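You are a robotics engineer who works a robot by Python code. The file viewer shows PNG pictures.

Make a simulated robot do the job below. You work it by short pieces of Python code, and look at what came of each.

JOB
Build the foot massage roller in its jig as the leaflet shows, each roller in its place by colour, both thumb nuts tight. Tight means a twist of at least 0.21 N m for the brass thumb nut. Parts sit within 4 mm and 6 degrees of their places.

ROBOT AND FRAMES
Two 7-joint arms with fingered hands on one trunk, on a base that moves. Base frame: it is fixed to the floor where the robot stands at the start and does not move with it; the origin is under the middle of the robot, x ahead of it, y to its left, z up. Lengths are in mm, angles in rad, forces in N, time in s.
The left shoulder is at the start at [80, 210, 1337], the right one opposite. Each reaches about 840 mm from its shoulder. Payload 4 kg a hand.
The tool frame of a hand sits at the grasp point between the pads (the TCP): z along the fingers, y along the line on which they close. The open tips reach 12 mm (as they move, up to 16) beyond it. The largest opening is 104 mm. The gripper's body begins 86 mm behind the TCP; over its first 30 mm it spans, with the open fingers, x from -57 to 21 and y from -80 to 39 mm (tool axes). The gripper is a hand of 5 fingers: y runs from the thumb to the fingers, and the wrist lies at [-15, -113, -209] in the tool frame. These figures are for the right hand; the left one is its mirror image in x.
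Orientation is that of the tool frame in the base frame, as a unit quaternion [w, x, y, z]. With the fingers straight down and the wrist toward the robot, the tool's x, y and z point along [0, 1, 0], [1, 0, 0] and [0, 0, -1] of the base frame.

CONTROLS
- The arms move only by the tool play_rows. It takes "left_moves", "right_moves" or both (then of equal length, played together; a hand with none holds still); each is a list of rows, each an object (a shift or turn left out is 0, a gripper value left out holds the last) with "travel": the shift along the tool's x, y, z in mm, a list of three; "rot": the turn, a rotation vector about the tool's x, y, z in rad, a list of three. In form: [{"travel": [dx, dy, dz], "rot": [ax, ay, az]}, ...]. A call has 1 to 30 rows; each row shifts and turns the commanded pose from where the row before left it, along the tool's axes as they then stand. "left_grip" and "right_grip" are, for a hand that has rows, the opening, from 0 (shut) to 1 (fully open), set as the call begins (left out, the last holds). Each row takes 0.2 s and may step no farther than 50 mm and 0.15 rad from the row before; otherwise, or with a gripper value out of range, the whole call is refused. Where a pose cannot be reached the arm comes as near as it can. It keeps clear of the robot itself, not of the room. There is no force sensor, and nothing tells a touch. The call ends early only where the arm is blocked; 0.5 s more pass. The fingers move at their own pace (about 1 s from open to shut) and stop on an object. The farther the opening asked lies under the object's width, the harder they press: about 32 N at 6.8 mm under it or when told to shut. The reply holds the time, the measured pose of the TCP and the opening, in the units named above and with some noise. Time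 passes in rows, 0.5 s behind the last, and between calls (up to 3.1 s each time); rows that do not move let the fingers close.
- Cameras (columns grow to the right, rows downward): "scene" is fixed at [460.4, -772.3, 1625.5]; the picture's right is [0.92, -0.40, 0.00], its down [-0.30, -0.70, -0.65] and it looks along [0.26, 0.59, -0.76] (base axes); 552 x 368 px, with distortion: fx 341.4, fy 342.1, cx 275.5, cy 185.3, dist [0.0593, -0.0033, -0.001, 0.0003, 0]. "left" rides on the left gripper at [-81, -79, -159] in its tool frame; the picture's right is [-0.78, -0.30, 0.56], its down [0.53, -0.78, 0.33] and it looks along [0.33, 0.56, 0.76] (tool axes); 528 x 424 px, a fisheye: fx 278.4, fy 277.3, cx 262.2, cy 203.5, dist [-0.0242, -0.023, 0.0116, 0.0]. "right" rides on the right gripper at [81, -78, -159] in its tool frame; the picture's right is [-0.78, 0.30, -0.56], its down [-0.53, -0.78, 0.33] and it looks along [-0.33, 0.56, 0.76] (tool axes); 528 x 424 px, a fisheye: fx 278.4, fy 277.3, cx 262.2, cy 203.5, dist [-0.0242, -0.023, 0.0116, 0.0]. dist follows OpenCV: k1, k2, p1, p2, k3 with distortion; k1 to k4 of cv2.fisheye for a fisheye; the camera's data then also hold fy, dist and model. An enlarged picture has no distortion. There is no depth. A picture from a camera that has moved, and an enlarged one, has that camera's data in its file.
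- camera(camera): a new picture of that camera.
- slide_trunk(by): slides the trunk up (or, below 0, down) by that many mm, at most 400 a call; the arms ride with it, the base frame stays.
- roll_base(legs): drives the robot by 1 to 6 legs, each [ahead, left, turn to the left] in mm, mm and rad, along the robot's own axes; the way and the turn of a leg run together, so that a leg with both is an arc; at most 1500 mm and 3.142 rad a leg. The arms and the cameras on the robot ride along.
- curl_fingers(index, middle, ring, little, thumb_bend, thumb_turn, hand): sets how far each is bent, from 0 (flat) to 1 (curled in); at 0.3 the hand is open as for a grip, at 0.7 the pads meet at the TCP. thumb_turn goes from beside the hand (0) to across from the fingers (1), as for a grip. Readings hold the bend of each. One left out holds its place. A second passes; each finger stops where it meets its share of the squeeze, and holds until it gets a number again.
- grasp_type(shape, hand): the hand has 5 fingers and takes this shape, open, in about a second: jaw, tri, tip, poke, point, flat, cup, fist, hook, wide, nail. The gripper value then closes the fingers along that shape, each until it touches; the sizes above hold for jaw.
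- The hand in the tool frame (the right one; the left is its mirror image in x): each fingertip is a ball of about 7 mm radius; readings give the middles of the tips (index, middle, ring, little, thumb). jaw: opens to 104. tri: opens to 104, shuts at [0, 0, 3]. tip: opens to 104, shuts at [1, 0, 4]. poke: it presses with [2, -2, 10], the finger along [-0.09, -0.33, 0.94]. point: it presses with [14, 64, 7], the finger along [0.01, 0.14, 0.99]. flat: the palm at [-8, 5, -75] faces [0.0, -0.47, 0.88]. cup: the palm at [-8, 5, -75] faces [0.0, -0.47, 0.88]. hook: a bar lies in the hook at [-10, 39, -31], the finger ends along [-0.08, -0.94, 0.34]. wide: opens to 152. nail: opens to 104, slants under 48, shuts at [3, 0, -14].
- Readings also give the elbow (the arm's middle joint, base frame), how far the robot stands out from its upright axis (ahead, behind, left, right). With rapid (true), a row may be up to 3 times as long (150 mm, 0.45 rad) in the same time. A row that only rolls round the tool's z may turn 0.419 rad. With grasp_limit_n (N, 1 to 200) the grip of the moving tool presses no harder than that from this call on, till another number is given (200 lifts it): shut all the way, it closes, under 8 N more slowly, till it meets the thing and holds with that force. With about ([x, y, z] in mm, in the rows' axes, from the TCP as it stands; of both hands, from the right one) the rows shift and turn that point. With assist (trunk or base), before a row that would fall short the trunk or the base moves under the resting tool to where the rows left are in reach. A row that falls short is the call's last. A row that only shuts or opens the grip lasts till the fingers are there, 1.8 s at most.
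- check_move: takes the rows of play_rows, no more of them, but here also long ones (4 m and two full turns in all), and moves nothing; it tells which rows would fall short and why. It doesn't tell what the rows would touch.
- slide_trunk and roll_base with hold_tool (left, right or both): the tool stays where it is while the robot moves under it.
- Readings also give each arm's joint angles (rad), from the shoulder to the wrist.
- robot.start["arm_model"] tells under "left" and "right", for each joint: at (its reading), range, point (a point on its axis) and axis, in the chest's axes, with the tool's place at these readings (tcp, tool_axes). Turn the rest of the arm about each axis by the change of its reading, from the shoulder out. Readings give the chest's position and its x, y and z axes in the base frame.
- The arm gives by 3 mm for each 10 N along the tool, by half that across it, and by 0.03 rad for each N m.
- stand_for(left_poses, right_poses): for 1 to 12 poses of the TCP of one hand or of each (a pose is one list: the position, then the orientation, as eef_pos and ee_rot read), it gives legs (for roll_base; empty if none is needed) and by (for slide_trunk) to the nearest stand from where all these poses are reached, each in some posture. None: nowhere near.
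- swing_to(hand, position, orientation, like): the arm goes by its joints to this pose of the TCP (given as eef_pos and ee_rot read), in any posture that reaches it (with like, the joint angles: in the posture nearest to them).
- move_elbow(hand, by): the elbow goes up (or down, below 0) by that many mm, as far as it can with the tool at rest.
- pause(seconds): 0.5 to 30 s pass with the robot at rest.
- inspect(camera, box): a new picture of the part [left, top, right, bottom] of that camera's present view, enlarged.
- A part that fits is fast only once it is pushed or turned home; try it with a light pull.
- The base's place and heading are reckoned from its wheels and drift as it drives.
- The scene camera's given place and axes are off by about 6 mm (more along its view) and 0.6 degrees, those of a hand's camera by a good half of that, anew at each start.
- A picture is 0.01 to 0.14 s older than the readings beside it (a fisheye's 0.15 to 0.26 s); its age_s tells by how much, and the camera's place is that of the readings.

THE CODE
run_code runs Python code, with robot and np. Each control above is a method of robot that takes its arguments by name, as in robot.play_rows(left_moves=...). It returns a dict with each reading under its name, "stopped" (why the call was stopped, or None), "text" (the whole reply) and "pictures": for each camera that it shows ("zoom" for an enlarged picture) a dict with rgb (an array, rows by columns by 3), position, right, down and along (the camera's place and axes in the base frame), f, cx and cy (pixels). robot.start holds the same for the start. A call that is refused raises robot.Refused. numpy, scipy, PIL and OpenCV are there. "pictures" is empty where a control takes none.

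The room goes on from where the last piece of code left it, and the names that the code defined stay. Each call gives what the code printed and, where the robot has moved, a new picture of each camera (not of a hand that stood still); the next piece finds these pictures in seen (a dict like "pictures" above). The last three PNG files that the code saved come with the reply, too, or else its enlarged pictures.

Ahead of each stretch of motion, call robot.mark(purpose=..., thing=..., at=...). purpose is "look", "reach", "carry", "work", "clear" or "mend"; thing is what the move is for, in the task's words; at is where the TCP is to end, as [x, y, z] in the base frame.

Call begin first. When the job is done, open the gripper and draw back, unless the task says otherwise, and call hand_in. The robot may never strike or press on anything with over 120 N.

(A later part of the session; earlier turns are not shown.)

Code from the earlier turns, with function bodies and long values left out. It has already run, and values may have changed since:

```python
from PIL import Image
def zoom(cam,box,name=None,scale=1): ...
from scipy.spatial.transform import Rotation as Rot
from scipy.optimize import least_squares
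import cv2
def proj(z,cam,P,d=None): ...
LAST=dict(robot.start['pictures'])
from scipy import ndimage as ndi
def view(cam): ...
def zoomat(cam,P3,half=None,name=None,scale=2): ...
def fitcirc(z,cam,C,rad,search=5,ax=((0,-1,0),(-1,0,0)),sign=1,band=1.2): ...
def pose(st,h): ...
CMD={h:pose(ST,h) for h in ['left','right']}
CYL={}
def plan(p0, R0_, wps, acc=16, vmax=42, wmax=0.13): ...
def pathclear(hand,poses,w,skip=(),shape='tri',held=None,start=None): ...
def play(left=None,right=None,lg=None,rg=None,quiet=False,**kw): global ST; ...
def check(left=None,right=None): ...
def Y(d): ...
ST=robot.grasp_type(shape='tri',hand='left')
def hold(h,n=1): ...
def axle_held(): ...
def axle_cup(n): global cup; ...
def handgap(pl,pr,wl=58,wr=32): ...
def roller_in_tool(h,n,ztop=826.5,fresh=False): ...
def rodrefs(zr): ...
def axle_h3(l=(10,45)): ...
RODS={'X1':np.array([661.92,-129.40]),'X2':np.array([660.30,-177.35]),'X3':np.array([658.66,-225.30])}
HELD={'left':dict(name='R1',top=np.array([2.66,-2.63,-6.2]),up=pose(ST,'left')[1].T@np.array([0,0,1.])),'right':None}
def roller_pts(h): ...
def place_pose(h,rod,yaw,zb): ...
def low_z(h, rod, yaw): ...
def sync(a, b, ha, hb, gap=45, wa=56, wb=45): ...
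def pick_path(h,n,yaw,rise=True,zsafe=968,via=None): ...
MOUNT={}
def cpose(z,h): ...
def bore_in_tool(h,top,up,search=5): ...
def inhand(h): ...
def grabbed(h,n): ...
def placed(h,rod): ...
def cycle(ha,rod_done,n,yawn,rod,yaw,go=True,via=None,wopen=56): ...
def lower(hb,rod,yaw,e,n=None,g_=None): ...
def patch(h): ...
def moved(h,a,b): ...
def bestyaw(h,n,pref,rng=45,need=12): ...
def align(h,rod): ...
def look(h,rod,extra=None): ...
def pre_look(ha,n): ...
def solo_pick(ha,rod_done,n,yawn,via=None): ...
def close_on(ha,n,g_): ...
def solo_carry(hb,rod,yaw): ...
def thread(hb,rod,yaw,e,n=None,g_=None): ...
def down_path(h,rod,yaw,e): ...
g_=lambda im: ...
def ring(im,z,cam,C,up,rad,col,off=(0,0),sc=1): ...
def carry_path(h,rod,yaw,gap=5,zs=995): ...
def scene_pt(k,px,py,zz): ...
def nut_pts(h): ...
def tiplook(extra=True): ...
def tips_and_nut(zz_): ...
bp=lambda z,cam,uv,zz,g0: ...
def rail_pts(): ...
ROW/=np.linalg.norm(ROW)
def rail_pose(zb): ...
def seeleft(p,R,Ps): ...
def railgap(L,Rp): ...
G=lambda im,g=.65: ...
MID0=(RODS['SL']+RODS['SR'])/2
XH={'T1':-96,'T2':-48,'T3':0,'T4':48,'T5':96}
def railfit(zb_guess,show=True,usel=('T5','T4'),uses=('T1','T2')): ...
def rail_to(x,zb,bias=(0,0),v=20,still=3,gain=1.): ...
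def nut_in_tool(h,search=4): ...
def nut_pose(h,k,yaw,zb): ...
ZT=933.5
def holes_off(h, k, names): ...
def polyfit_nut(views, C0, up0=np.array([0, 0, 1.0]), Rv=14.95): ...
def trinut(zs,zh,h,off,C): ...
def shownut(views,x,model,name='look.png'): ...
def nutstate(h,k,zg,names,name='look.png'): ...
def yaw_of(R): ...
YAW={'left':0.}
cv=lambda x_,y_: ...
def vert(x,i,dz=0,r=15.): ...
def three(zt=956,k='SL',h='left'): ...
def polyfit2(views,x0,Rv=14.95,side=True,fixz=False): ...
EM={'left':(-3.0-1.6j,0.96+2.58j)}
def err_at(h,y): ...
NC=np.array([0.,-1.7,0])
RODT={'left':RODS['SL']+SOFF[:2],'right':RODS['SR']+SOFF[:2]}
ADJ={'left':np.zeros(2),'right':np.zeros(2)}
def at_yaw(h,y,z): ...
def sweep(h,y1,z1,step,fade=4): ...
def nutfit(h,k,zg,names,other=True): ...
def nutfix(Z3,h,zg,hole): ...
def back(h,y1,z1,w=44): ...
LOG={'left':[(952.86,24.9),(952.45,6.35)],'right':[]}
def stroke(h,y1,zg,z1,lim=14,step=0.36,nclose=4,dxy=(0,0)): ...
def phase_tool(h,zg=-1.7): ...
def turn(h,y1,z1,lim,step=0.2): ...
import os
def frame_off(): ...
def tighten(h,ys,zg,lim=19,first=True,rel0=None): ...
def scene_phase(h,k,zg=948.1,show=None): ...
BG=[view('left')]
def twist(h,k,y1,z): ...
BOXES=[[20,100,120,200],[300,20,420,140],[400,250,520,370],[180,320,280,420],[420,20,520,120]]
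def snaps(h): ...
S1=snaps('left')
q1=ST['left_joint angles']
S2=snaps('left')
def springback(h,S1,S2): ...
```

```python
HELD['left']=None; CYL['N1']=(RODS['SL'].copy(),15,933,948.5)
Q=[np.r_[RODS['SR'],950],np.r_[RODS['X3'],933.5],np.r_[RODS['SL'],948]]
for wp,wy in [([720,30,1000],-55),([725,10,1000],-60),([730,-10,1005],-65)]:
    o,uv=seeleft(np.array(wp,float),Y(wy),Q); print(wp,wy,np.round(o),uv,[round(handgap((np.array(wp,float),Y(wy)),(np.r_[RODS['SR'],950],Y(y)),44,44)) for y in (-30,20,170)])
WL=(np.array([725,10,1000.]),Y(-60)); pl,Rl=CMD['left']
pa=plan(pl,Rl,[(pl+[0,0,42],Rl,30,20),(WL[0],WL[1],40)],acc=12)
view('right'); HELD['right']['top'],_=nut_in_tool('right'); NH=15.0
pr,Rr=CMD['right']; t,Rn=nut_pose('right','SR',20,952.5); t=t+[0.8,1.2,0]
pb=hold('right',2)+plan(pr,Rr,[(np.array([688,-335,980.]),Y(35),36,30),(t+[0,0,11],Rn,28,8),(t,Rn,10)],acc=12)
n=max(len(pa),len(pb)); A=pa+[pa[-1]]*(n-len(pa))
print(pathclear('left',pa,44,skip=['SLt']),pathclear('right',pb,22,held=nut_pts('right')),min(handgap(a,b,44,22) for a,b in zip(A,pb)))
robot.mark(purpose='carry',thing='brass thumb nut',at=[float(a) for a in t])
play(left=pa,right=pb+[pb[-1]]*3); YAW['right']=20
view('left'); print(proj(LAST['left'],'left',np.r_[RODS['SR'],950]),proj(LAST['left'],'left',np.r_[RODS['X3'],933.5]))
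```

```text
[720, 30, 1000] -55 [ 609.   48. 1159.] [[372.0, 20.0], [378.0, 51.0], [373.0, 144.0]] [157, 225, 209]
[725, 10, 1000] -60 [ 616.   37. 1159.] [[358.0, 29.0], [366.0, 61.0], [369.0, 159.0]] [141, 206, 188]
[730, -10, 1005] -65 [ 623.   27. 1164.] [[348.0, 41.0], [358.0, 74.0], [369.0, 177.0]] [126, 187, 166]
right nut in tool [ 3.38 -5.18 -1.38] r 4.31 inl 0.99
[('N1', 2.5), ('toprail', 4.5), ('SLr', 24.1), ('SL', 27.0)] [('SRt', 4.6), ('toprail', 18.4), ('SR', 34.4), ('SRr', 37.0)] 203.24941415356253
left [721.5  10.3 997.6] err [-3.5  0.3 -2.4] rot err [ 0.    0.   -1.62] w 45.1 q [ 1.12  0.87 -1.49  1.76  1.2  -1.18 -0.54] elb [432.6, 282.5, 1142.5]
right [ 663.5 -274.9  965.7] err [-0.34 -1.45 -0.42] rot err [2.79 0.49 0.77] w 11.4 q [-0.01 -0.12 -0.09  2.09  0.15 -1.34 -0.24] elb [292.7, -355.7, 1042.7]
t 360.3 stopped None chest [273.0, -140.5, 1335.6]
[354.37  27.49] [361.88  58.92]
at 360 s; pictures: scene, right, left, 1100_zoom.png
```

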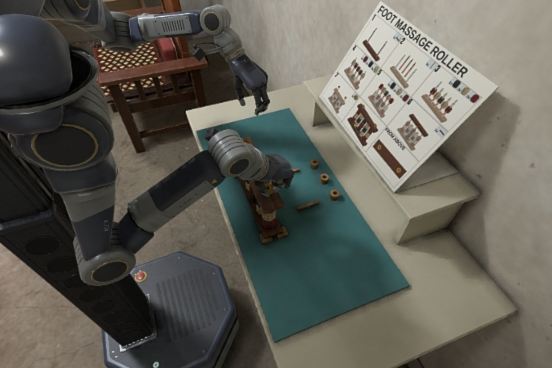

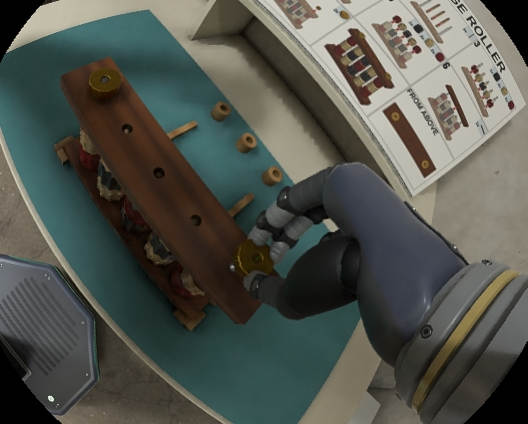

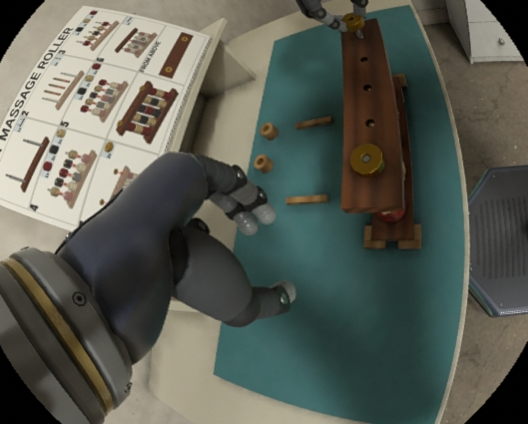

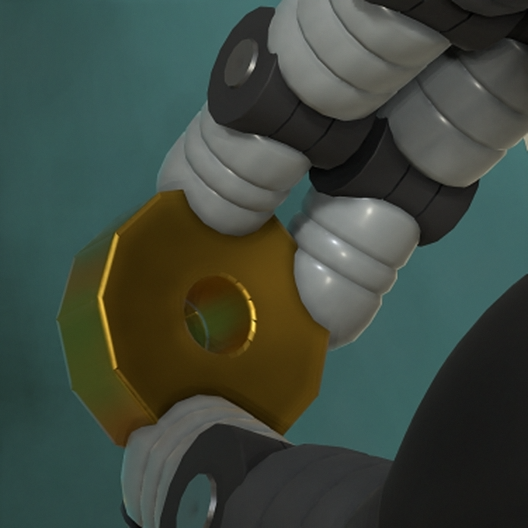

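```python
print(ST['right_fingertips'])
RB=[325,0,385,60]
view('scene');view('right');view('left')
zs=zoomat('scene',np.r_[RODS['SR'],945]+ROW*15,46); zh=zoom('right',[170,190,300,320],None); zo=zoom('left',[325,5,395,75],None)
uv=proj(zs,'scene',np.r_[RODS['SR'],950]); x0,y0=int(uv[0])-75,int(uv[1])-85
a=cv2.resize(G(zs['rgb'][y0:y0+150,x0:x0+150]),(600,600),interpolation=cv2.INTER_CUBIC)
Image.fromarray(np.hstack([a,cv2.resize(G(zh['rgb']),(600,600)),cv2.resize(G(zo['rgb']),(600,600))])).save('look.png')
```

```text
[[9.2, 12.4, 3.9], [-8.6, 6.6, 2.4], [-24.9, -4.8, -66.2], [-36.3, -4.9, -71.5], [-0.5, -16.7, 2.7]]
at 360 s; pictures: look.png
```

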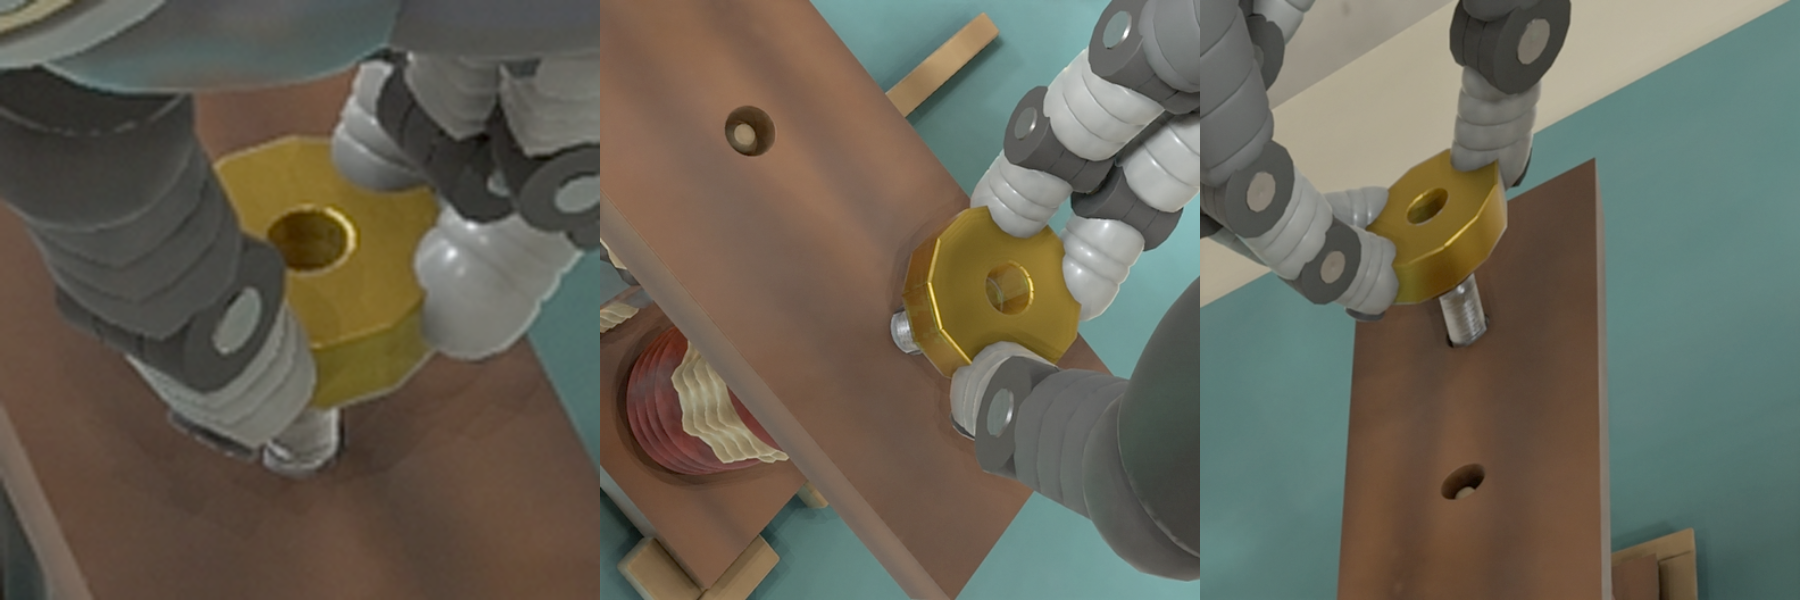

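```python
C=np.r_[MID0,ZT]+XH['T2']*ROW
zs2=zoomat('scene',C,46); a=fitcirc(zs2,'scene',C,4.8,4); print('scene T2',a[0]-C,a[1:3])
b=fitcirc(zh,'right',C,4.8,7); c=fitcirc(zo,'left',C,4.8,7); print('right',b[0]-C,b[1:3],'left',c[0]-C,c[1:3])
zl2=zoom('left',[320,45,420,185],None)
for n in ['T2','T3','T4']:
    C_=np.r_[MID0,ZT]+XH[n]*ROW; c_=fitcirc(zl2,'left',C_,4.8,7); print(n,c_[0]-C_,c_[1:3])
q=bp(zs,'scene',np.array([x0+(303+.5)/4-.5,y0+(443+.5)/4-.5]),933.5,RODS['SR']); print('rod foot in scene',q-RODS['SR'])
q=bp(zo,'left',np.array([(1467-1200+.5)/600*528-.5,(331+.5)/600*528-.5]),933.5,RODS['SR']); print('rod foot in left',q-RODS['SR'])
p,R=cpose(zh,'right'); print(p)
```

```text
scene T2 [0.55 0.11 0.  ] (np.float64(4.571932292450754), np.float64(0.2916666666666667))
right [ 0.71 -0.45  0.  ] (np.float64(4.855125692624139), np.float64(1.0)) left [-2.55  2.16  0.  ] (np.float64(4.796433161214581), np.float64(0.8333333333333334))
T2 [-2.46  1.98  0.  ] (np.float64(4.787933211865503), np.float64(0.8611111111111112))
T3 [-2.55  2.23  0.  ] (np.float64(4.814291845312938), np.float64(0.9722222222222222))
T4 [-2.66  2.48  0.  ] (np.float64(4.825205230467613), np.float64(0.9027777777777778))
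rod foot in scene [-0.26 -0.24]
rod foot in left [-2.54  2.02]
[ 664.52 -275.    966.18]
at 360 s; pictures: 1110_zoom.png, 1111_zoom.png
```

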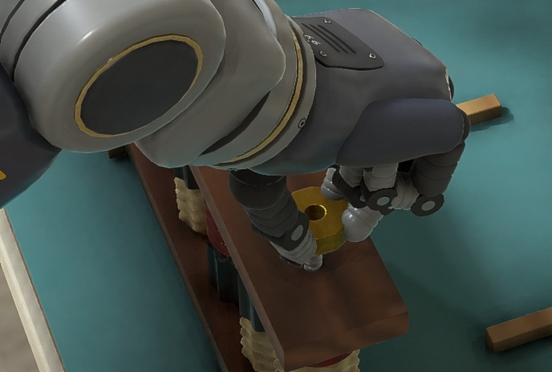

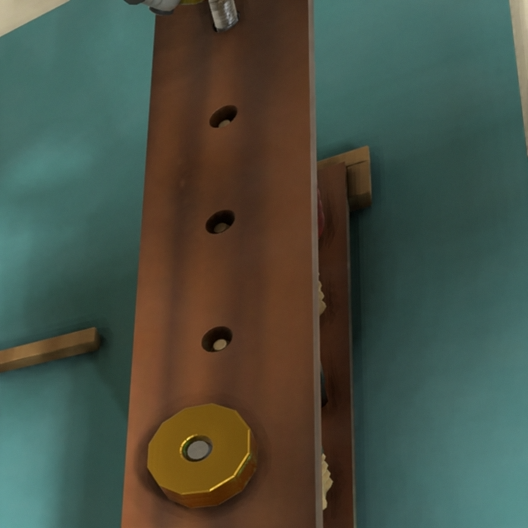

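```python
oS=np.array([-0.2,-0.2,0]); oL=np.array([-2.5,2.0,0]); oR=np.array([0.7,-0.45,0])
us=np.array([x0+(311+.5)/4-.5,y0+(238+.5)/4-.5]); ur=(np.array([1009-600,288])+.5)/600*528-.5; ul=(np.array([1426-1200,206])+.5)/600*528-.5
s=least_squares(lambda q:np.r_[(proj(zs,'scene',q+oS)-us)/2.4,(proj(zh,'right',q+oR)-ur)/5.5,(proj(zo,'left',q+oL)-ul)/6],[657,-273,965]); print(s.x,s.x[:2]-RODS['SR'],s.fun)
V=[(zs,'scene',oS),(zh,'right',oR),(zo,'left',oL)]; x,model=polyfit2(V,[np.r_[s.x,0,0],np.r_[s.x,.06,0],np.r_[s.x,-.06,0],np.r_[s.x,0,.06],np.r_[s.x,0,-.06]]); shownut(V,x,model)
up=Rot.from_rotvec([x[3],x[4],0]).as_matrix()[:,2]; print(x[:3],np.degrees(x[3:]),'bottom-tip',x[:3]-14.7*up-np.r_[RODS['SR'],947.5],'in tool',(x[:3]+oR-p)@R)
```

```text
[ 658.6  -272.68  966.42] [1.58 0.57] [ 0.06 -0.06 -0.1   0.09 -0.08 -0.03]
[ 658.57 -272.65  966.14] [-4.14  1.61 12.28] bottom-tip [ 1.13 -0.47  3.98] in tool [ 3.59 -4.28  0.04]
at 360 s; pictures: look.png
```

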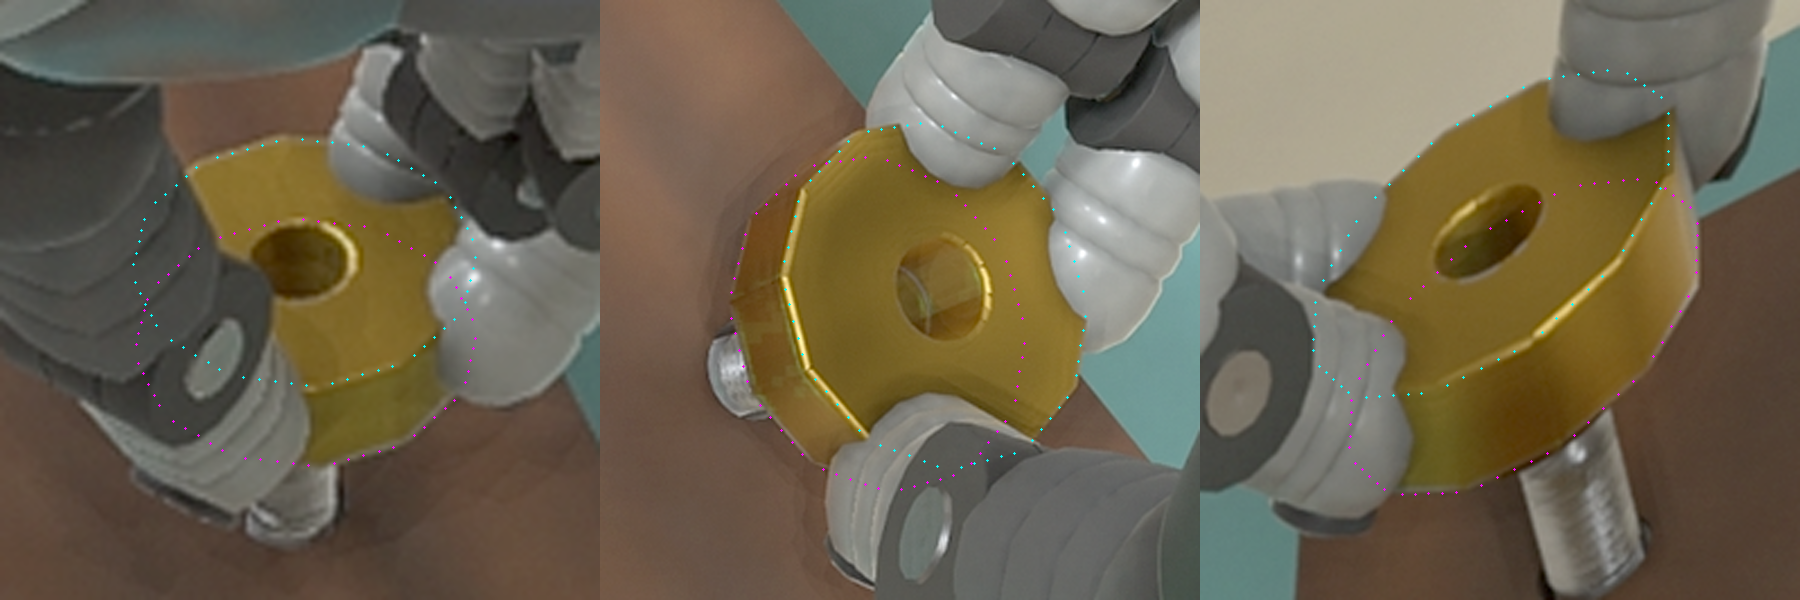

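```python
pc,Rc=CMD['right']; t=pc+[-1.3,0.1,0]
ps=[(t+[0,0,-dz],Rc) for dz in (1,2.6,4.5,6.8,9.4,12)]
robot.mark(purpose='carry',thing='brass thumb nut',at=[float(a) for a in ps[-1][0]])
play(right=ps+[ps[-1]]*2)
def rfit(zg,scene=True,own=True,dxy=(0,0)):
    view('left'); zo=zoom('left',[325,5,395,75],None); C=np.r_[MID0,ZT]+XH['T2']*ROW; c=fitcirc(zo,'left',C+oL,4.8,5); V=[(zo,'left',c[0]-C)]; print('   left off',c[0]-C,'%.2f %.2f'%c[1:3])
    if own:
        view('right'); zh=zoom('right',[170,190,300,320],None); b=fitcirc(zh,'right',C,4.8,7); V.append((zh,'right',b[0]-C))
    if scene: view('scene'); V.append((zoomat('scene',np.r_[RODS['SR'],945]+ROW*15,46),'scene',oS))
    x,model=polyfit2(V,[np.r_[RODS['SR']+dxy,zg+dz,0,0] for dz in (-1.5,0,1.5)]); shownut(V,x,model)
    print('nut top %.2f'%x[2],'off',x[:2]-RODS['SR'],'tilt',np.degrees(x[3:5]),'phase %.1f'%(np.degrees(x[5])%30))
    if own: p,R=cpose(zh,'right'); tp=p-V[1][2]; print('   in tool',(x[:3]-tp)@R,'true-cmd',tp-CMD['right'][0])
    return x
x=rfit(954.5)
```

```text
right [ 663.2 -274.8  954.3] err [ 0.66 -1.45  0.18] rot err [0.   0.   0.77] w 11.3 q [-0.01 -0.15 -0.09  2.07  0.15 -1.29 -0.25] elb [284.0, -353.7, 1043.1]
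t 362.3 stopped None chest [272.9, -140.8, 1335.6]
   left off [-3.38  3.54  0.  ] 4.77 0.89
nut top 954.65 off [0.26 0.75] tilt [-5.47  0.32] phase 15.4
   in tool [ 4.14 -3.87  0.03] true-cmd [-0.21 -1.7   0.57]
at 362 s; pictures: scene, right, look.png
```

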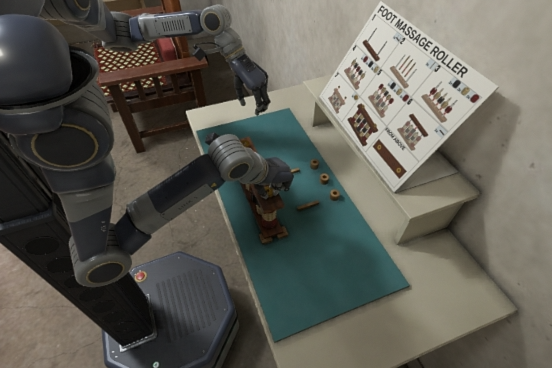

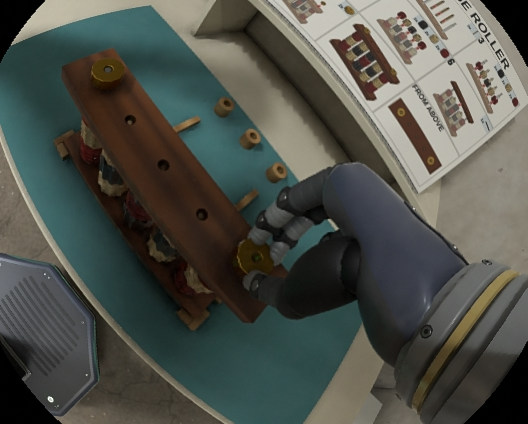

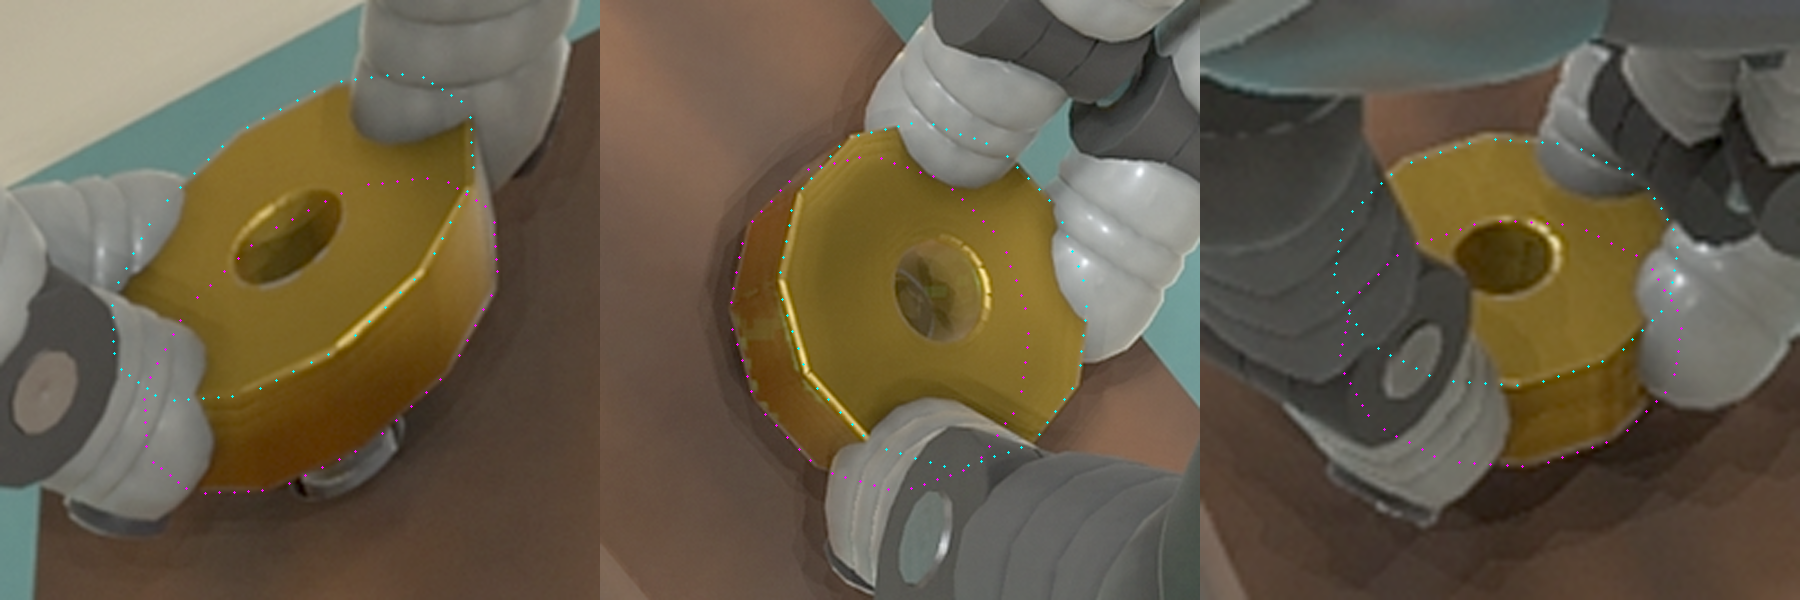

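```python
EM['right']=(-2.3-2.6j,2.3+1.0j); RODT['right']=RODS['SR']+[-0.1,-0.2]; h='right'
ps=hold(h,3)+sweep(h,165,952.0,0.36,fade=3); check(right=ps)
print(pathclear(h,ps,54,skip=['SRt']),min(handgap(CMD['left'],b,44,54) for b in ps))
robot.mark(purpose='reach',thing='brass thumb nut',at=[float(a) for a in ps[-1][0]])
play(right=ps+[ps[-1]]*2,rg=54); YAW[h]=165; print(ST["right joints allow a turn about the tool's z of"])
x=rfit(952.8,scene=False,own=False); os.replace('look.png','fit.png')
def own_nut(h,zt):
    view(h); z=zoom(h,[212,200,312,300],None); p,R=cpose(z,h); tz=(p[2]+pose(ST,h)[0][2])/2-zt
    b=fitcirc(z,h,p+R@[0,-1.7,tz],4.35,8,ax=(R[:,0],-R[:,1]))
    x,model=polyfit2([(z,h,np.zeros(3))],[np.r_[b[0],0,0]]); shownut([(z,h,np.zeros(3))],x,model,'own.png'); t=(x[:3]-p)@R
    o=MOUNT[h][0]; t2=o+(t-o)*(tz-o[2])/(t[2]-o[2]); print('   own: nut in tool',t2,'(free fit z %.1f)'%t[2],'bore',(b[0]-p)@R,'%.2f %.2f'%b[1:3],'phase %.1f'%(np.degrees(x[5])%30)); return t2
nt=own_nut('right',x[2])
```

```text
every row is in reach
right fingertips at the last pose, as now bent (base frame): [[645.0, -277.0, 948.0], [656.0, -261.0, 948.0], [671.0, -249.0, 1018.0], [674.0, -237.0, 1023.0], [676.0, -277.0, 949.0]]
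[('toprail', 7.0), ('X3t', 11.4), ('X3', 24.1), ('X3r', 26.1)] 176.34292434512963
right [ 660.1 -271.8  951.4] err [ 0.04 -1.76 -0.6 ] rot err [-4.39 -0.85 -2.  ] w 54.1 q [ 0.47  0.83 -1.18  1.26  1.29 -2.02 -2.13] elb [532.0, -467.0, 1127.5]
t 366.7 stopped None chest [274.0, -140.9, 1336.8]
[4.887, -1.396]
   left off [-3.39  3.71  0.  ] 4.78 0.85
nut top 953.80 off [-0.03  0.63] tilt [ 0.75 -0.15] phase 14.9
   own: nut in tool [-2.8  -0.79 -2.58] (free fit z -3.6) bore [-2.75 -0.88 -2.58] 4.80 0.56 phase 16.6
at 367 s; pictures: scene, right, fit.png, own.png
```

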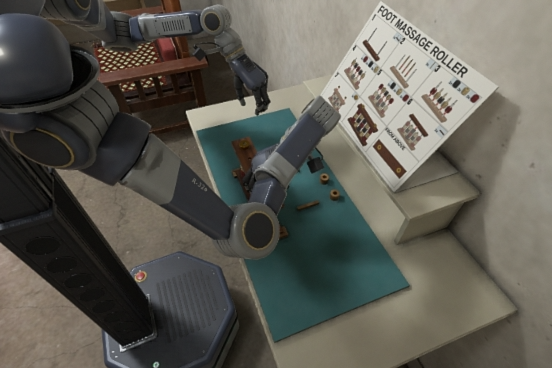

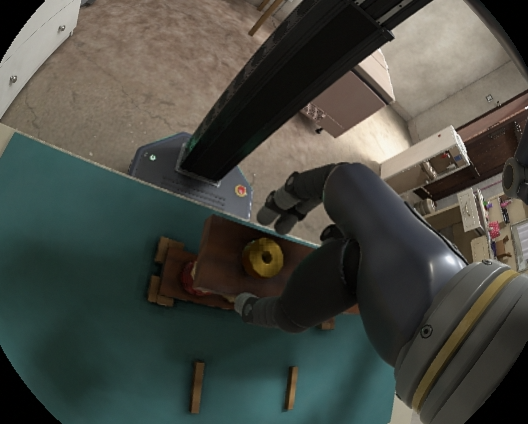

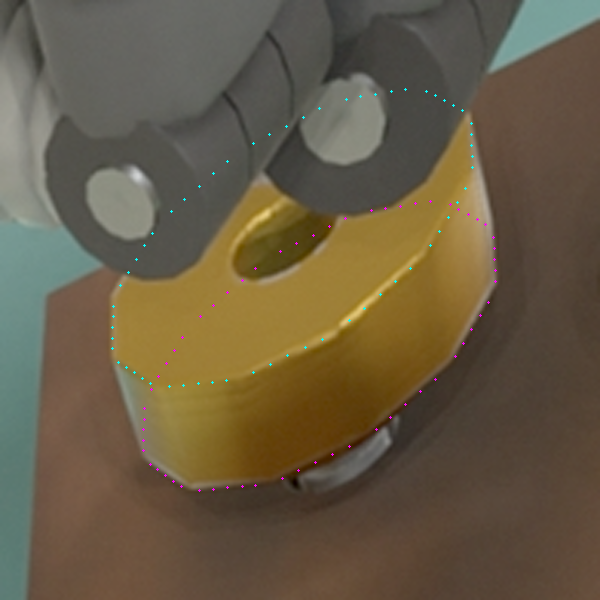

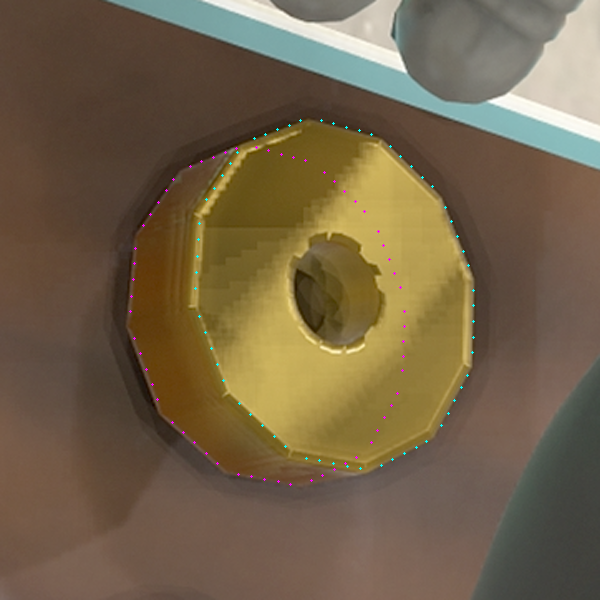

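```python
EM['right']=(-2.05-3.8j,2.05+2.2j); h='right'; ztop=953.3
def left_z(zg):
    x=rfit(zg,scene=False,own=False); zt=x[2]-0.67*(x[1]-RODS['SR'][1]); print('   => top %.2f phase %.1f'%(zt,np.degrees(x[5])%30)); return zt,np.degrees(x[5])%30
LOG['right']=[(953.38,14.9)]
for i in range(2):
    stroke(h,-25,ztop-2.0,ztop-3.2,nclose=5 if i==0 else 4)
    if ST['stopped']: break
    x=rfit(ztop-0.6,scene=False); os.replace('look.png','end.png')
    back(h,165,ztop-2.7,46)
    if ST['stopped']: break
    zt,ph=left_z(ztop-0.65); LOG[h].append((round(zt,2),round(ph,1))); nt=own_nut(h,zt); dz=ztop-zt; ztop=zt
    if dz<0.3 or np.abs(nt[:2]-NC[:2]).max()>3: break
print(LOG[h])
```

```text
right [ 656.6 -274.2  950.3] err [-1.12 -2.7   0.2 ] rot err [ 0.46 -4.45 -5.61] w 18.8 q [ 1.32 -0.93 -1.12  2.01 -0.86 -0.86  0.09] elb [272.8, -116.7, 1164.0]
t 370.5 stopped None chest [272.3, -140.8, 1335.4]
[[9.2, 18.0, 4.5], [-8.6, 15.1, 3.8], [-25.2, -3.4, -66.2], [-37.3, -5.7, -70.3], [-0.4, -17.9, 2.7]]
   left off [-3.19  2.79  0.  ] 4.75 1.00
nut top 952.52 off [ 0.37 -0.67] tilt [-0.58 -0.38] phase 18.1
   in tool [ 1.39 -1.58 -1.23] true-cmd [ 0.51 -4.36  1.2 ]
right [ 661.  -269.9  951.2] err [ 1.12 -2.28  0.6 ] rot err [-7.56 -3.28 -2.  ] w 45.5 q [ 0.52  1.03 -1.5   1.26  1.57 -1.82 -2.09] elb [562.0, -498.0, 1178.2]
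t 374.6 stopped None chest [273.2, -139.3, 1336.3]
   left off [-4.07  2.98  0.  ] 4.78 0.81
nut top 952.00 off [ 0.09 -0.66] tilt [ 2.35 -0.43] phase 13.3
   => top 952.44 phase 13.3
   own: nut in tool [ 0.07 -0.86 -0.82] (free fit z -3.3) bore [-0.32 -0.61 -0.82] 4.30 0.46 phase 16.0
right [ 660.2 -273.8  951.2] err [ 2.48 -2.3   1.96] rot err [  0.31 -11.66  -2.85] w 20.1 q [ 1.44  0.21 -2.1   2.01 -0.4  -1.59  1.06] elb [338.4, -428.5, 1047.2]
t 378.9 stopped None chest [271.9, -141.2, 1337.0]
[[7.6, 17.8, 4.1], [-9.2, 16.3, 3.3], [-25.1, -4.0, -65.6], [-36.6, -6.4, -69.5], [-0.7, -18.2, 2.5]]
   left off [-1.95  2.67  0.  ] 4.75 0.97
nut top 952.20 off [ 0.42 -0.02] tilt [-0.22  0.77] phase 9.2
   in tool [ 1.23 -1.75 -2.37] true-cmd [ 0.81 -3.64  0.6 ]
right [ 660.3 -270.6  949.9] err [ 0.42 -2.98  0.16] rot err [ 1.22 -1.59  0.81] w 46.3 q [ 0.51  1.23 -1.76  1.26  1.85 -1.62 -2.13] elb [585.7, -509.1, 1239.0]
t 383.1 stopped None chest [274.5, -142.8, 1336.6]
   left off [-3.03  3.04  0.  ] 4.78 0.89
nut top 952.96 off [0.15 0.41] tilt [-1.99  0.15] phase 6.3
   => top 952.69 phase 6.3
   own: nut in tool [-0.33 -1.73 -2.43] (free fit z -2.8) bore [-0.12 -2.04 -2.43] 4.90 0.68 phase 8.2
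[(953.38, 14.9), (np.float64(952.44), np.float64(13.3)), (np.float64(952.69), np.float64(6.3))]
at 383 s; pictures: scene, right, end.png, look.png, own.png
```

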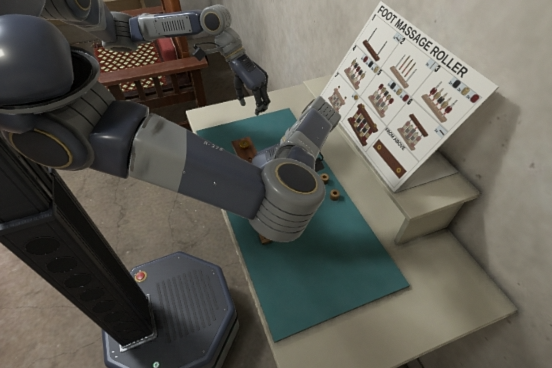

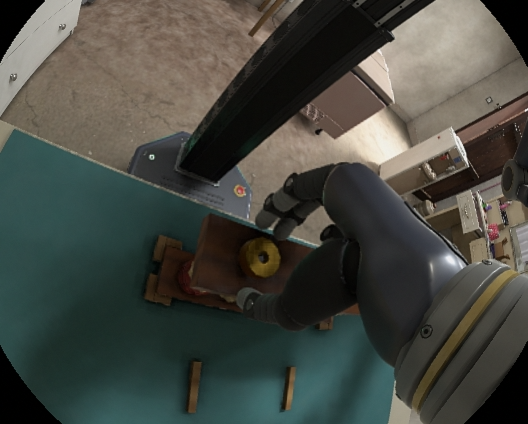

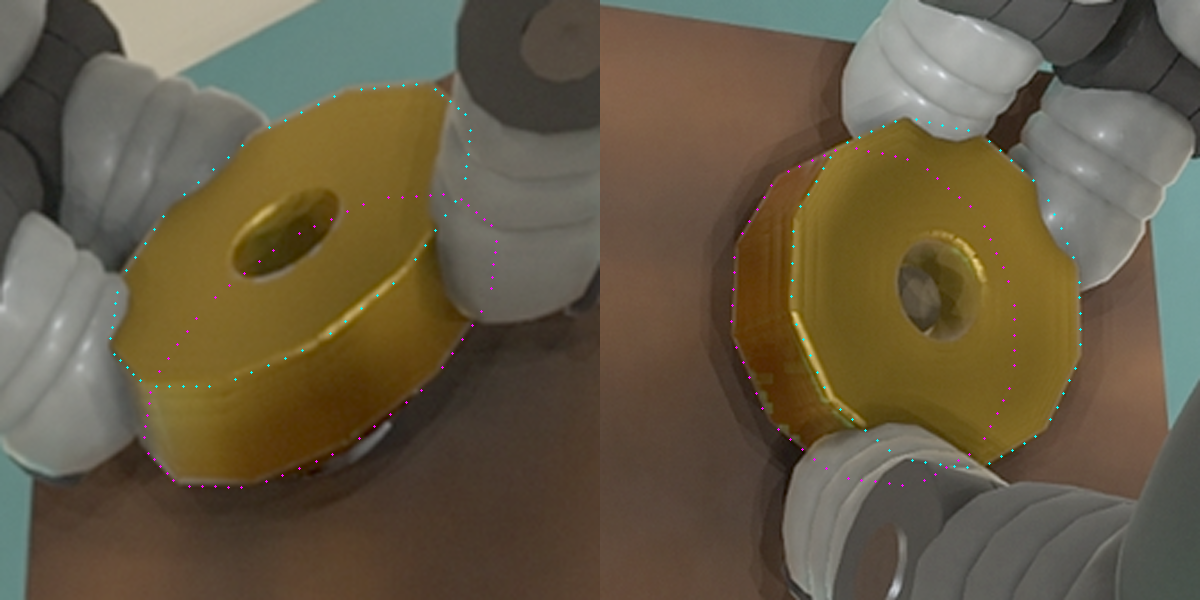

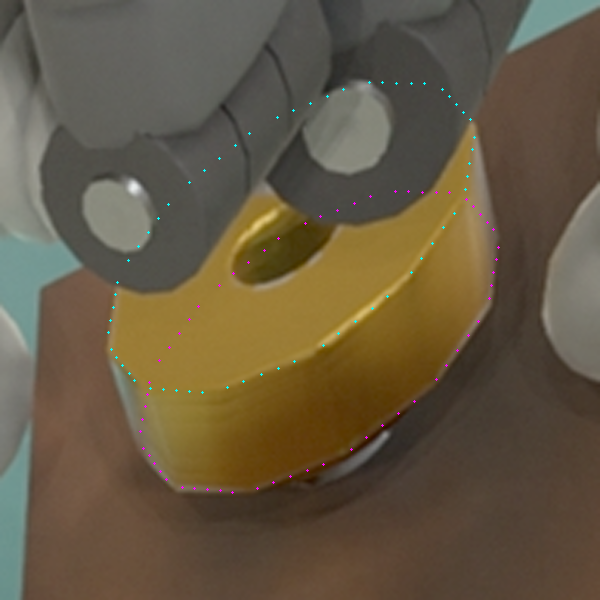

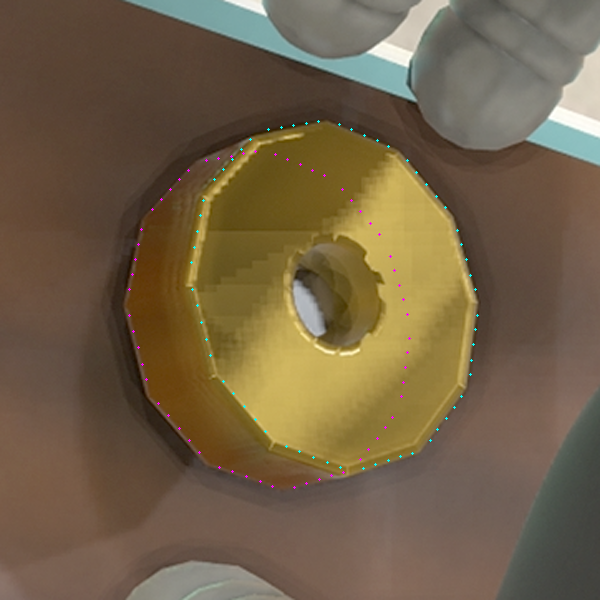

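```python
def left_z(zg):
    view('left'); zo=zoom('left',[325,5,395,75],None); C=np.r_[MID0,ZT]+XH['T2']*ROW; c=fitcirc(zo,'left',C+[-3,3,0],4.8,4); off=c[0]-C
    im=zo['rgb'].astype(float); L=np.stack([np.log(im[...,0]+im[...,1]+20)-np.log(2*im[...,2]+20),np.log(im[...,1]+12)],-1)
    gx=ndi.gaussian_filter(L,(1.2,1.2,0),order=(0,1,0)); gy=ndi.gaussian_filter(L,(1.2,1.2,0),order=(1,0,0))
    def model(x,dz=0):
        a=x[5]+np.arange(13)*np.pi/6; V=np.c_[14.95*np.cos(a),14.95*np.sin(a),0*a+dz]
        return np.array([V[i]+(V[i+1]-V[i])*s for i in range(12) for s in (.15,.32,.5,.68,.85)])+x[:3],np.array([V[i+1]-V[i] for i in range(12) for s in range(5)])
    def score(v):
        x=np.r_[RODS['SR']+[v[2],0],v[0],0,0,v[1]]; tot=0
        for dz in (-.2,-9.8):
            pts,tg=model(x,dz); m=np.c_[tg[:,1],-tg[:,0]]@(np.array(zo['position'])-x[:3])[:2]>0; pts=pts[m]; tg=tg[m]
            uv=proj(zo,'left',pts+off); t=proj(zo,'left',pts+off+tg*.05)-uv; t/=np.linalg.norm(t,axis=1)[:,None]
            g=np.stack([ndi.map_coordinates(gx[...,k],uv.T[::-1],order=1)*t[:,1]-ndi.map_coordinates(gy[...,k],uv.T[::-1],order=1)*t[:,0] for k in range(2)],1); tot+=np.sqrt(np.linalg.norm(g,axis=1)).mean()
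        return -tot
    from scipy.optimize import minimize
    c0=min(((z_,np.radians(p_),dx) for z_ in np.arange(zg-1.6,zg+1.61,.2) for p_ in range(0,30,4) for dx in (-.4,.1,.6)),key=score)
    s=minimize(score,c0,method='Nelder-Mead',options={'initial_simplex':np.array(c0)+np.vstack([np.zeros(3),np.diag([.1,.03,.2])])}); v=s.x
    shownut([(zo,'left',off)],np.r_[RODS['SR']+[v[2],0],v[0],0,0,v[1]],model); print('   => top %.2f phase %.1f dx %.2f'%(v[0],np.degrees(v[1])%30,v[2])); return v[0],np.degrees(v[1])%30
ztop,ph=left_z(952.2); h='right'; ADJ[h]=np.array([-0.3,0.5])
for i in range(3):
    stroke(h,-18,ztop-2.2,ztop-3.2,step=0.34)
    if ST['stopped']: break
    back(h,168,ztop-2.8,46)
    if ST['stopped']: break
    zt,ph=left_z(ztop-0.65); LOG[h].append((round(zt,2),round(ph,1))); nt=own_nut(h,zt); dz=ztop-zt; ztop=zt
    if dz<0.2 or np.abs(nt[:2]-NC[:2]).max()>3: break
print(LOG[h])
```

```text
=> top 952.20 phase 8.2 dx 0.31
right [ 659.9 -273.3  950.2] err [ 2.24 -2.17  1.2 ] rot err [ 3.08 -7.65 -2.43] w 19.9 q [ 1.38  0.33 -2.08  2.04 -0.28 -1.54  1.05] elb [350.0, -462.0, 1057.3]
t 387.6 stopped None chest [272.8, -141.8, 1337.6]
[[9.6, 18.3, 4.1], [-10.4, 15.0, 4.7], [-24.8, -4.0, -65.1], [-36.7, -4.0, -70.9], [0.2, -18.7, 3.6]]
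right [ 659.9 -269.2  950.1] err [ 0.43 -2.13  0.7 ] rot err [-5.92 -2.22  4.05] w 46.3 q [ 0.48  1.25 -1.8   1.25  1.87 -1.62 -2.17] elb [593.8, -501.0, 1249.4]
t 391.5 stopped None chest [274.1, -141.3, 1338.5]
   => top 951.54 phase 5.1 dx 0.31
   own: nut in tool [-0.17 -2.43 -1.83] (free fit z -2.7) bore [ 0.1  -2.64 -1.83] 4.94 0.72 phase 11.7
right [ 659.9 -273.4  949.3] err [ 2.24 -2.27  0.96] rot err [ 0.73 -4.41 -2.43] w 20.9 q [ 1.34  0.35 -2.05  2.03 -0.26 -1.54  1.06] elb [352.7, -468.1, 1058.5]
t 395.9 stopped None chest [271.8, -140.6, 1337.0]
[[8.4, 17.7, 4.3], [-9.6, 15.3, 2.5], [-25.0, -4.4, -65.8], [-36.7, -6.0, -70.1], [-0.8, -19.2, 2.7]]
right [ 659.3 -270.4  948. ] err [-0.17 -3.33 -0.74] rot err [-0.96  4.37  1.24] w 46.2 q [ 0.47  1.27 -1.83  1.24  1.9  -1.59 -2.19] elb [594.5, -503.4, 1255.3]
t 399.8 stopped None chest [273.1, -141.1, 1337.5]
   => top 951.03 phase 8.4 dx 0.30
   own: nut in tool [ 1.34 -3.44 -3.49] (free fit z -3.4) bore [ 1.54 -3.75 -3.49] 4.90 0.72 phase 10.8
right [ 660.6 -273.6  948.8] err [ 2.94 -2.47  0.97] rot err [ 6.32 -5.3  -6.84] w 21.0 q [ 1.3   0.39 -2.04  2.03 -0.23 -1.55  1.11] elb [363.0, -475.1, 1060.9]
t 404.1 stopped None chest [272.8, -141.1, 1337.6]
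[[7.7, 18.3, 4.0], [-8.3, 14.4, 2.6], [-24.8, -4.3, -66.6], [-37.4, -5.9, -70.8], [-0.8, -19.1, 2.8]]
right [ 660.3 -270.2  947.6] err [ 0.83 -3.13 -0.63] rot err [1.55 1.26 4.05] w 45.7 q [ 0.47  1.27 -1.84  1.24  1.91 -1.59 -2.19] elb [595.6, -501.6, 1254.9]
t 408.4 stopped None chest [274.0, -141.6, 1338.4]
   => top 950.40 phase 7.0 dx 0.32
   own: nut in tool [ 8.04  3.93 -3.  ] (free fit z -1.4) bore [ 7.99  4.13 -3.  ] 4.52 0.42 phase 29.0
[(953.38, 14.9), (np.float64(952.44), np.float64(13.3)), (np.float64(952.69), np.float64(6.3)), (np.float64(951.54), np.float64(5.1)), (np.float64(951.03), np.float64(8.4)), (np.float64(950.4), np.float64(7.0))]
at 408 s; pictures: scene, right, look.png, own.png
```

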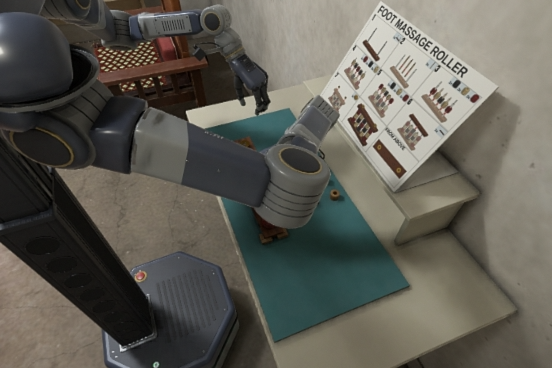

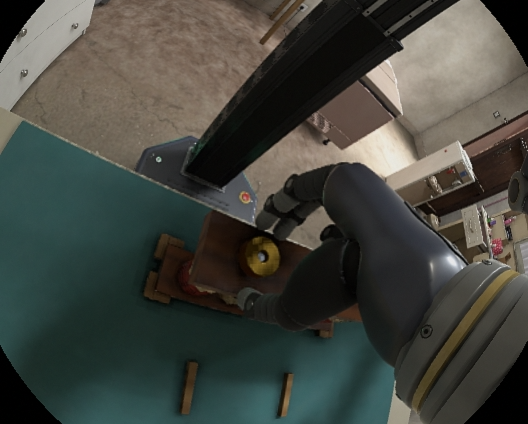

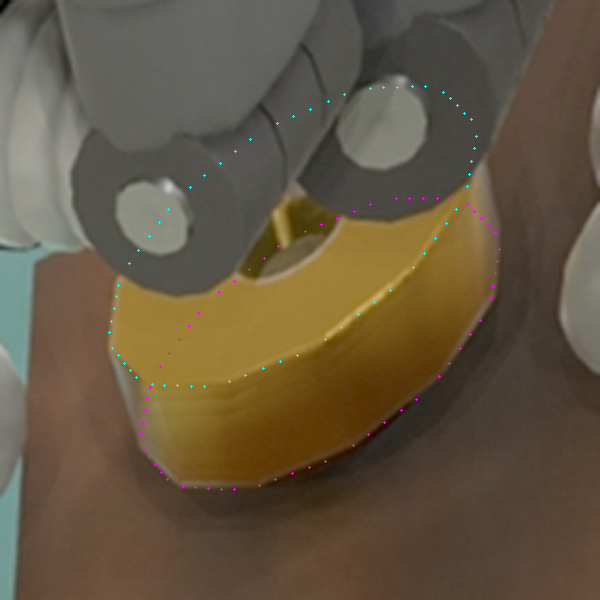

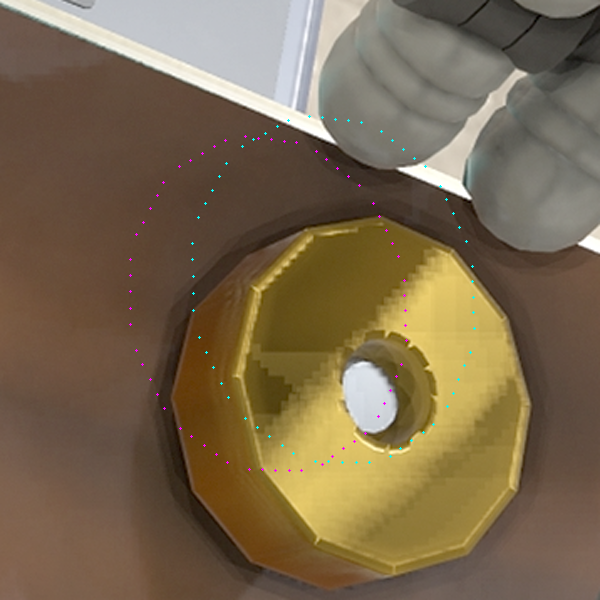

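```python
def own_nut(h,zt):
    view(h); z=zoom(h,[212,200,312,300],None); p,R=cpose(z,h); tz=(p[2]+pose(ST,h)[0][2])/2-zt
    x,model=polyfit2([(z,h,np.zeros(3))],[np.r_[p+R@[dx,dy,tz],0,0] for dx in (-1.5,0,1.5) for dy in (-3,-1.5)]); shownut([(z,h,np.zeros(3))],x,model,'own.png'); t=(x[:3]-p)@R
    o=MOUNT[h][0]; t2=o+(t-o)*(tz-o[2])/(t[2]-o[2]); print('   own: nut in tool',t2,'(free fit z %.1f)'%t[2],'phase %.1f'%(np.degrees(x[5])%30)); return t2
nt=own_nut(h,ztop); ADJ[h]=np.array([0.,0.3])
for i in range(3):
    stroke(h,-18,ztop-2.4,ztop-3.4,step=0.34,lim=14)
    if ST['stopped'] or abs(ST['right_fingertips'][4][0])>2.8: break
    back(h,168,ztop-2.8,46)
    if ST['stopped']: break
    zt,ph=left_z(ztop-0.65); LOG[h].append((round(zt,2),round(ph,1))); nt=own_nut(h,zt); dz=ztop-zt; ztop=zt
    if dz<0.3 or np.abs(nt[:2]-NC[:2]).max()>3: break
print(LOG[h][-4:])
```

```text
own: nut in tool [ 0.53 -1.51 -3.  ] (free fit z -3.8) phase 9.2
right [ 659.2 -274.2  947. ] err [ 1.24 -2.87 -0.  ] rot err [ 0.73 -4.41 -5.22] w 21.0 q [ 1.29  0.39 -2.04  2.03 -0.23 -1.55  1.11] elb [364.2, -477.5, 1062.6]
t 413.2 stopped None chest [273.9, -140.3, 1336.6]
[[9.5, 18.1, 4.4], [-8.6, 14.8, 2.8], [-25.7, -4.2, -65.5], [-36.5, -5.1, -70.5], [-0.6, -17.7, 3.1]]
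right [ 661.4 -270.2  947.7] err [ 1.63 -2.93  0.1 ] rot err [ 0.3   2.81 -0.31] w 46.3 q [ 0.47  1.29 -1.85  1.24  1.93 -1.58 -2.19] elb [598.6, -503.5, 1259.1]
t 417.0 stopped None chest [273.8, -141.0, 1336.5]
   => top 950.08 phase 11.2 dx 0.37
   own: nut in tool [-0.15 -2.66 -2.24] (free fit z -2.8) phase 16.2
right [ 659.2 -274.4  946.8] err [ 1.24 -3.07  0.12] rot err [-7.2  -0.29  0.37] w 20.3 q [ 1.31  0.37 -2.04  2.03 -0.25 -1.55  1.08] elb [364.4, -472.8, 1060.8]
t 422.1 stopped None chest [273.3, -141.5, 1337.1]
[[9.2, 18.0, 4.1], [-8.6, 15.0, 4.1], [-25.0, -4.5, -64.6], [-36.3, -5.7, -70.1], [0.9, -19.4, 2.7]]
right [ 660.6 -271.8  947.8] err [ 0.83 -4.53  0.52] rot err [-1.26  1.55  4.05] w 46.5 q [ 0.48  1.27 -1.82  1.24  1.89 -1.6  -2.19] elb [594.4, -501.2, 1251.7]
t 426.1 stopped None chest [272.8, -141.3, 1335.7]
   => top 949.36 phase 8.5 dx 0.37
   own: nut in tool [-0.33 -1.28 -1.11] (free fit z -2.1) phase 9.0
right [ 660.4 -274.4  946.1] err [ 2.44 -3.07  0.14] rot err [-3.68 -5.15 -1.25] w 19.9 q [ 1.32  0.38 -2.05  2.02 -0.25 -1.54  1.09] elb [362.0, -473.5, 1058.2]
t 431.0 stopped None chest [272.1, -141.2, 1336.5]
[[9.0, 18.5, 4.4], [-8.6, 14.0, 4.1], [-25.6, -4.7, -65.2], [-36.6, -5.9, -69.8], [-0.3, -17.8, 1.9]]
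right [ 662.1 -269.6  947.5] err [ 2.33 -2.33  0.94] rot err [-4.37 -0.96  1.24] w 45.9 q [ 0.47  1.29 -1.86  1.24  1.92 -1.58 -2.19] elb [597.3, -501.4, 1262.9]
t 434.8 stopped None chest [273.0, -140.2, 1337.2]
   => top 948.57 phase 7.6 dx 0.27
   own: nut in tool [ 0.04 -0.49 -1.17] (free fit z -3.0) phase 10.8
[(np.float64(950.4), np.float64(7.0)), (np.float64(950.08), np.float64(11.2)), (np.float64(949.36), np.float64(8.5)), (np.float64(948.57), np.float64(7.6))]
at 435 s; pictures: scene, look.png, own.png
```

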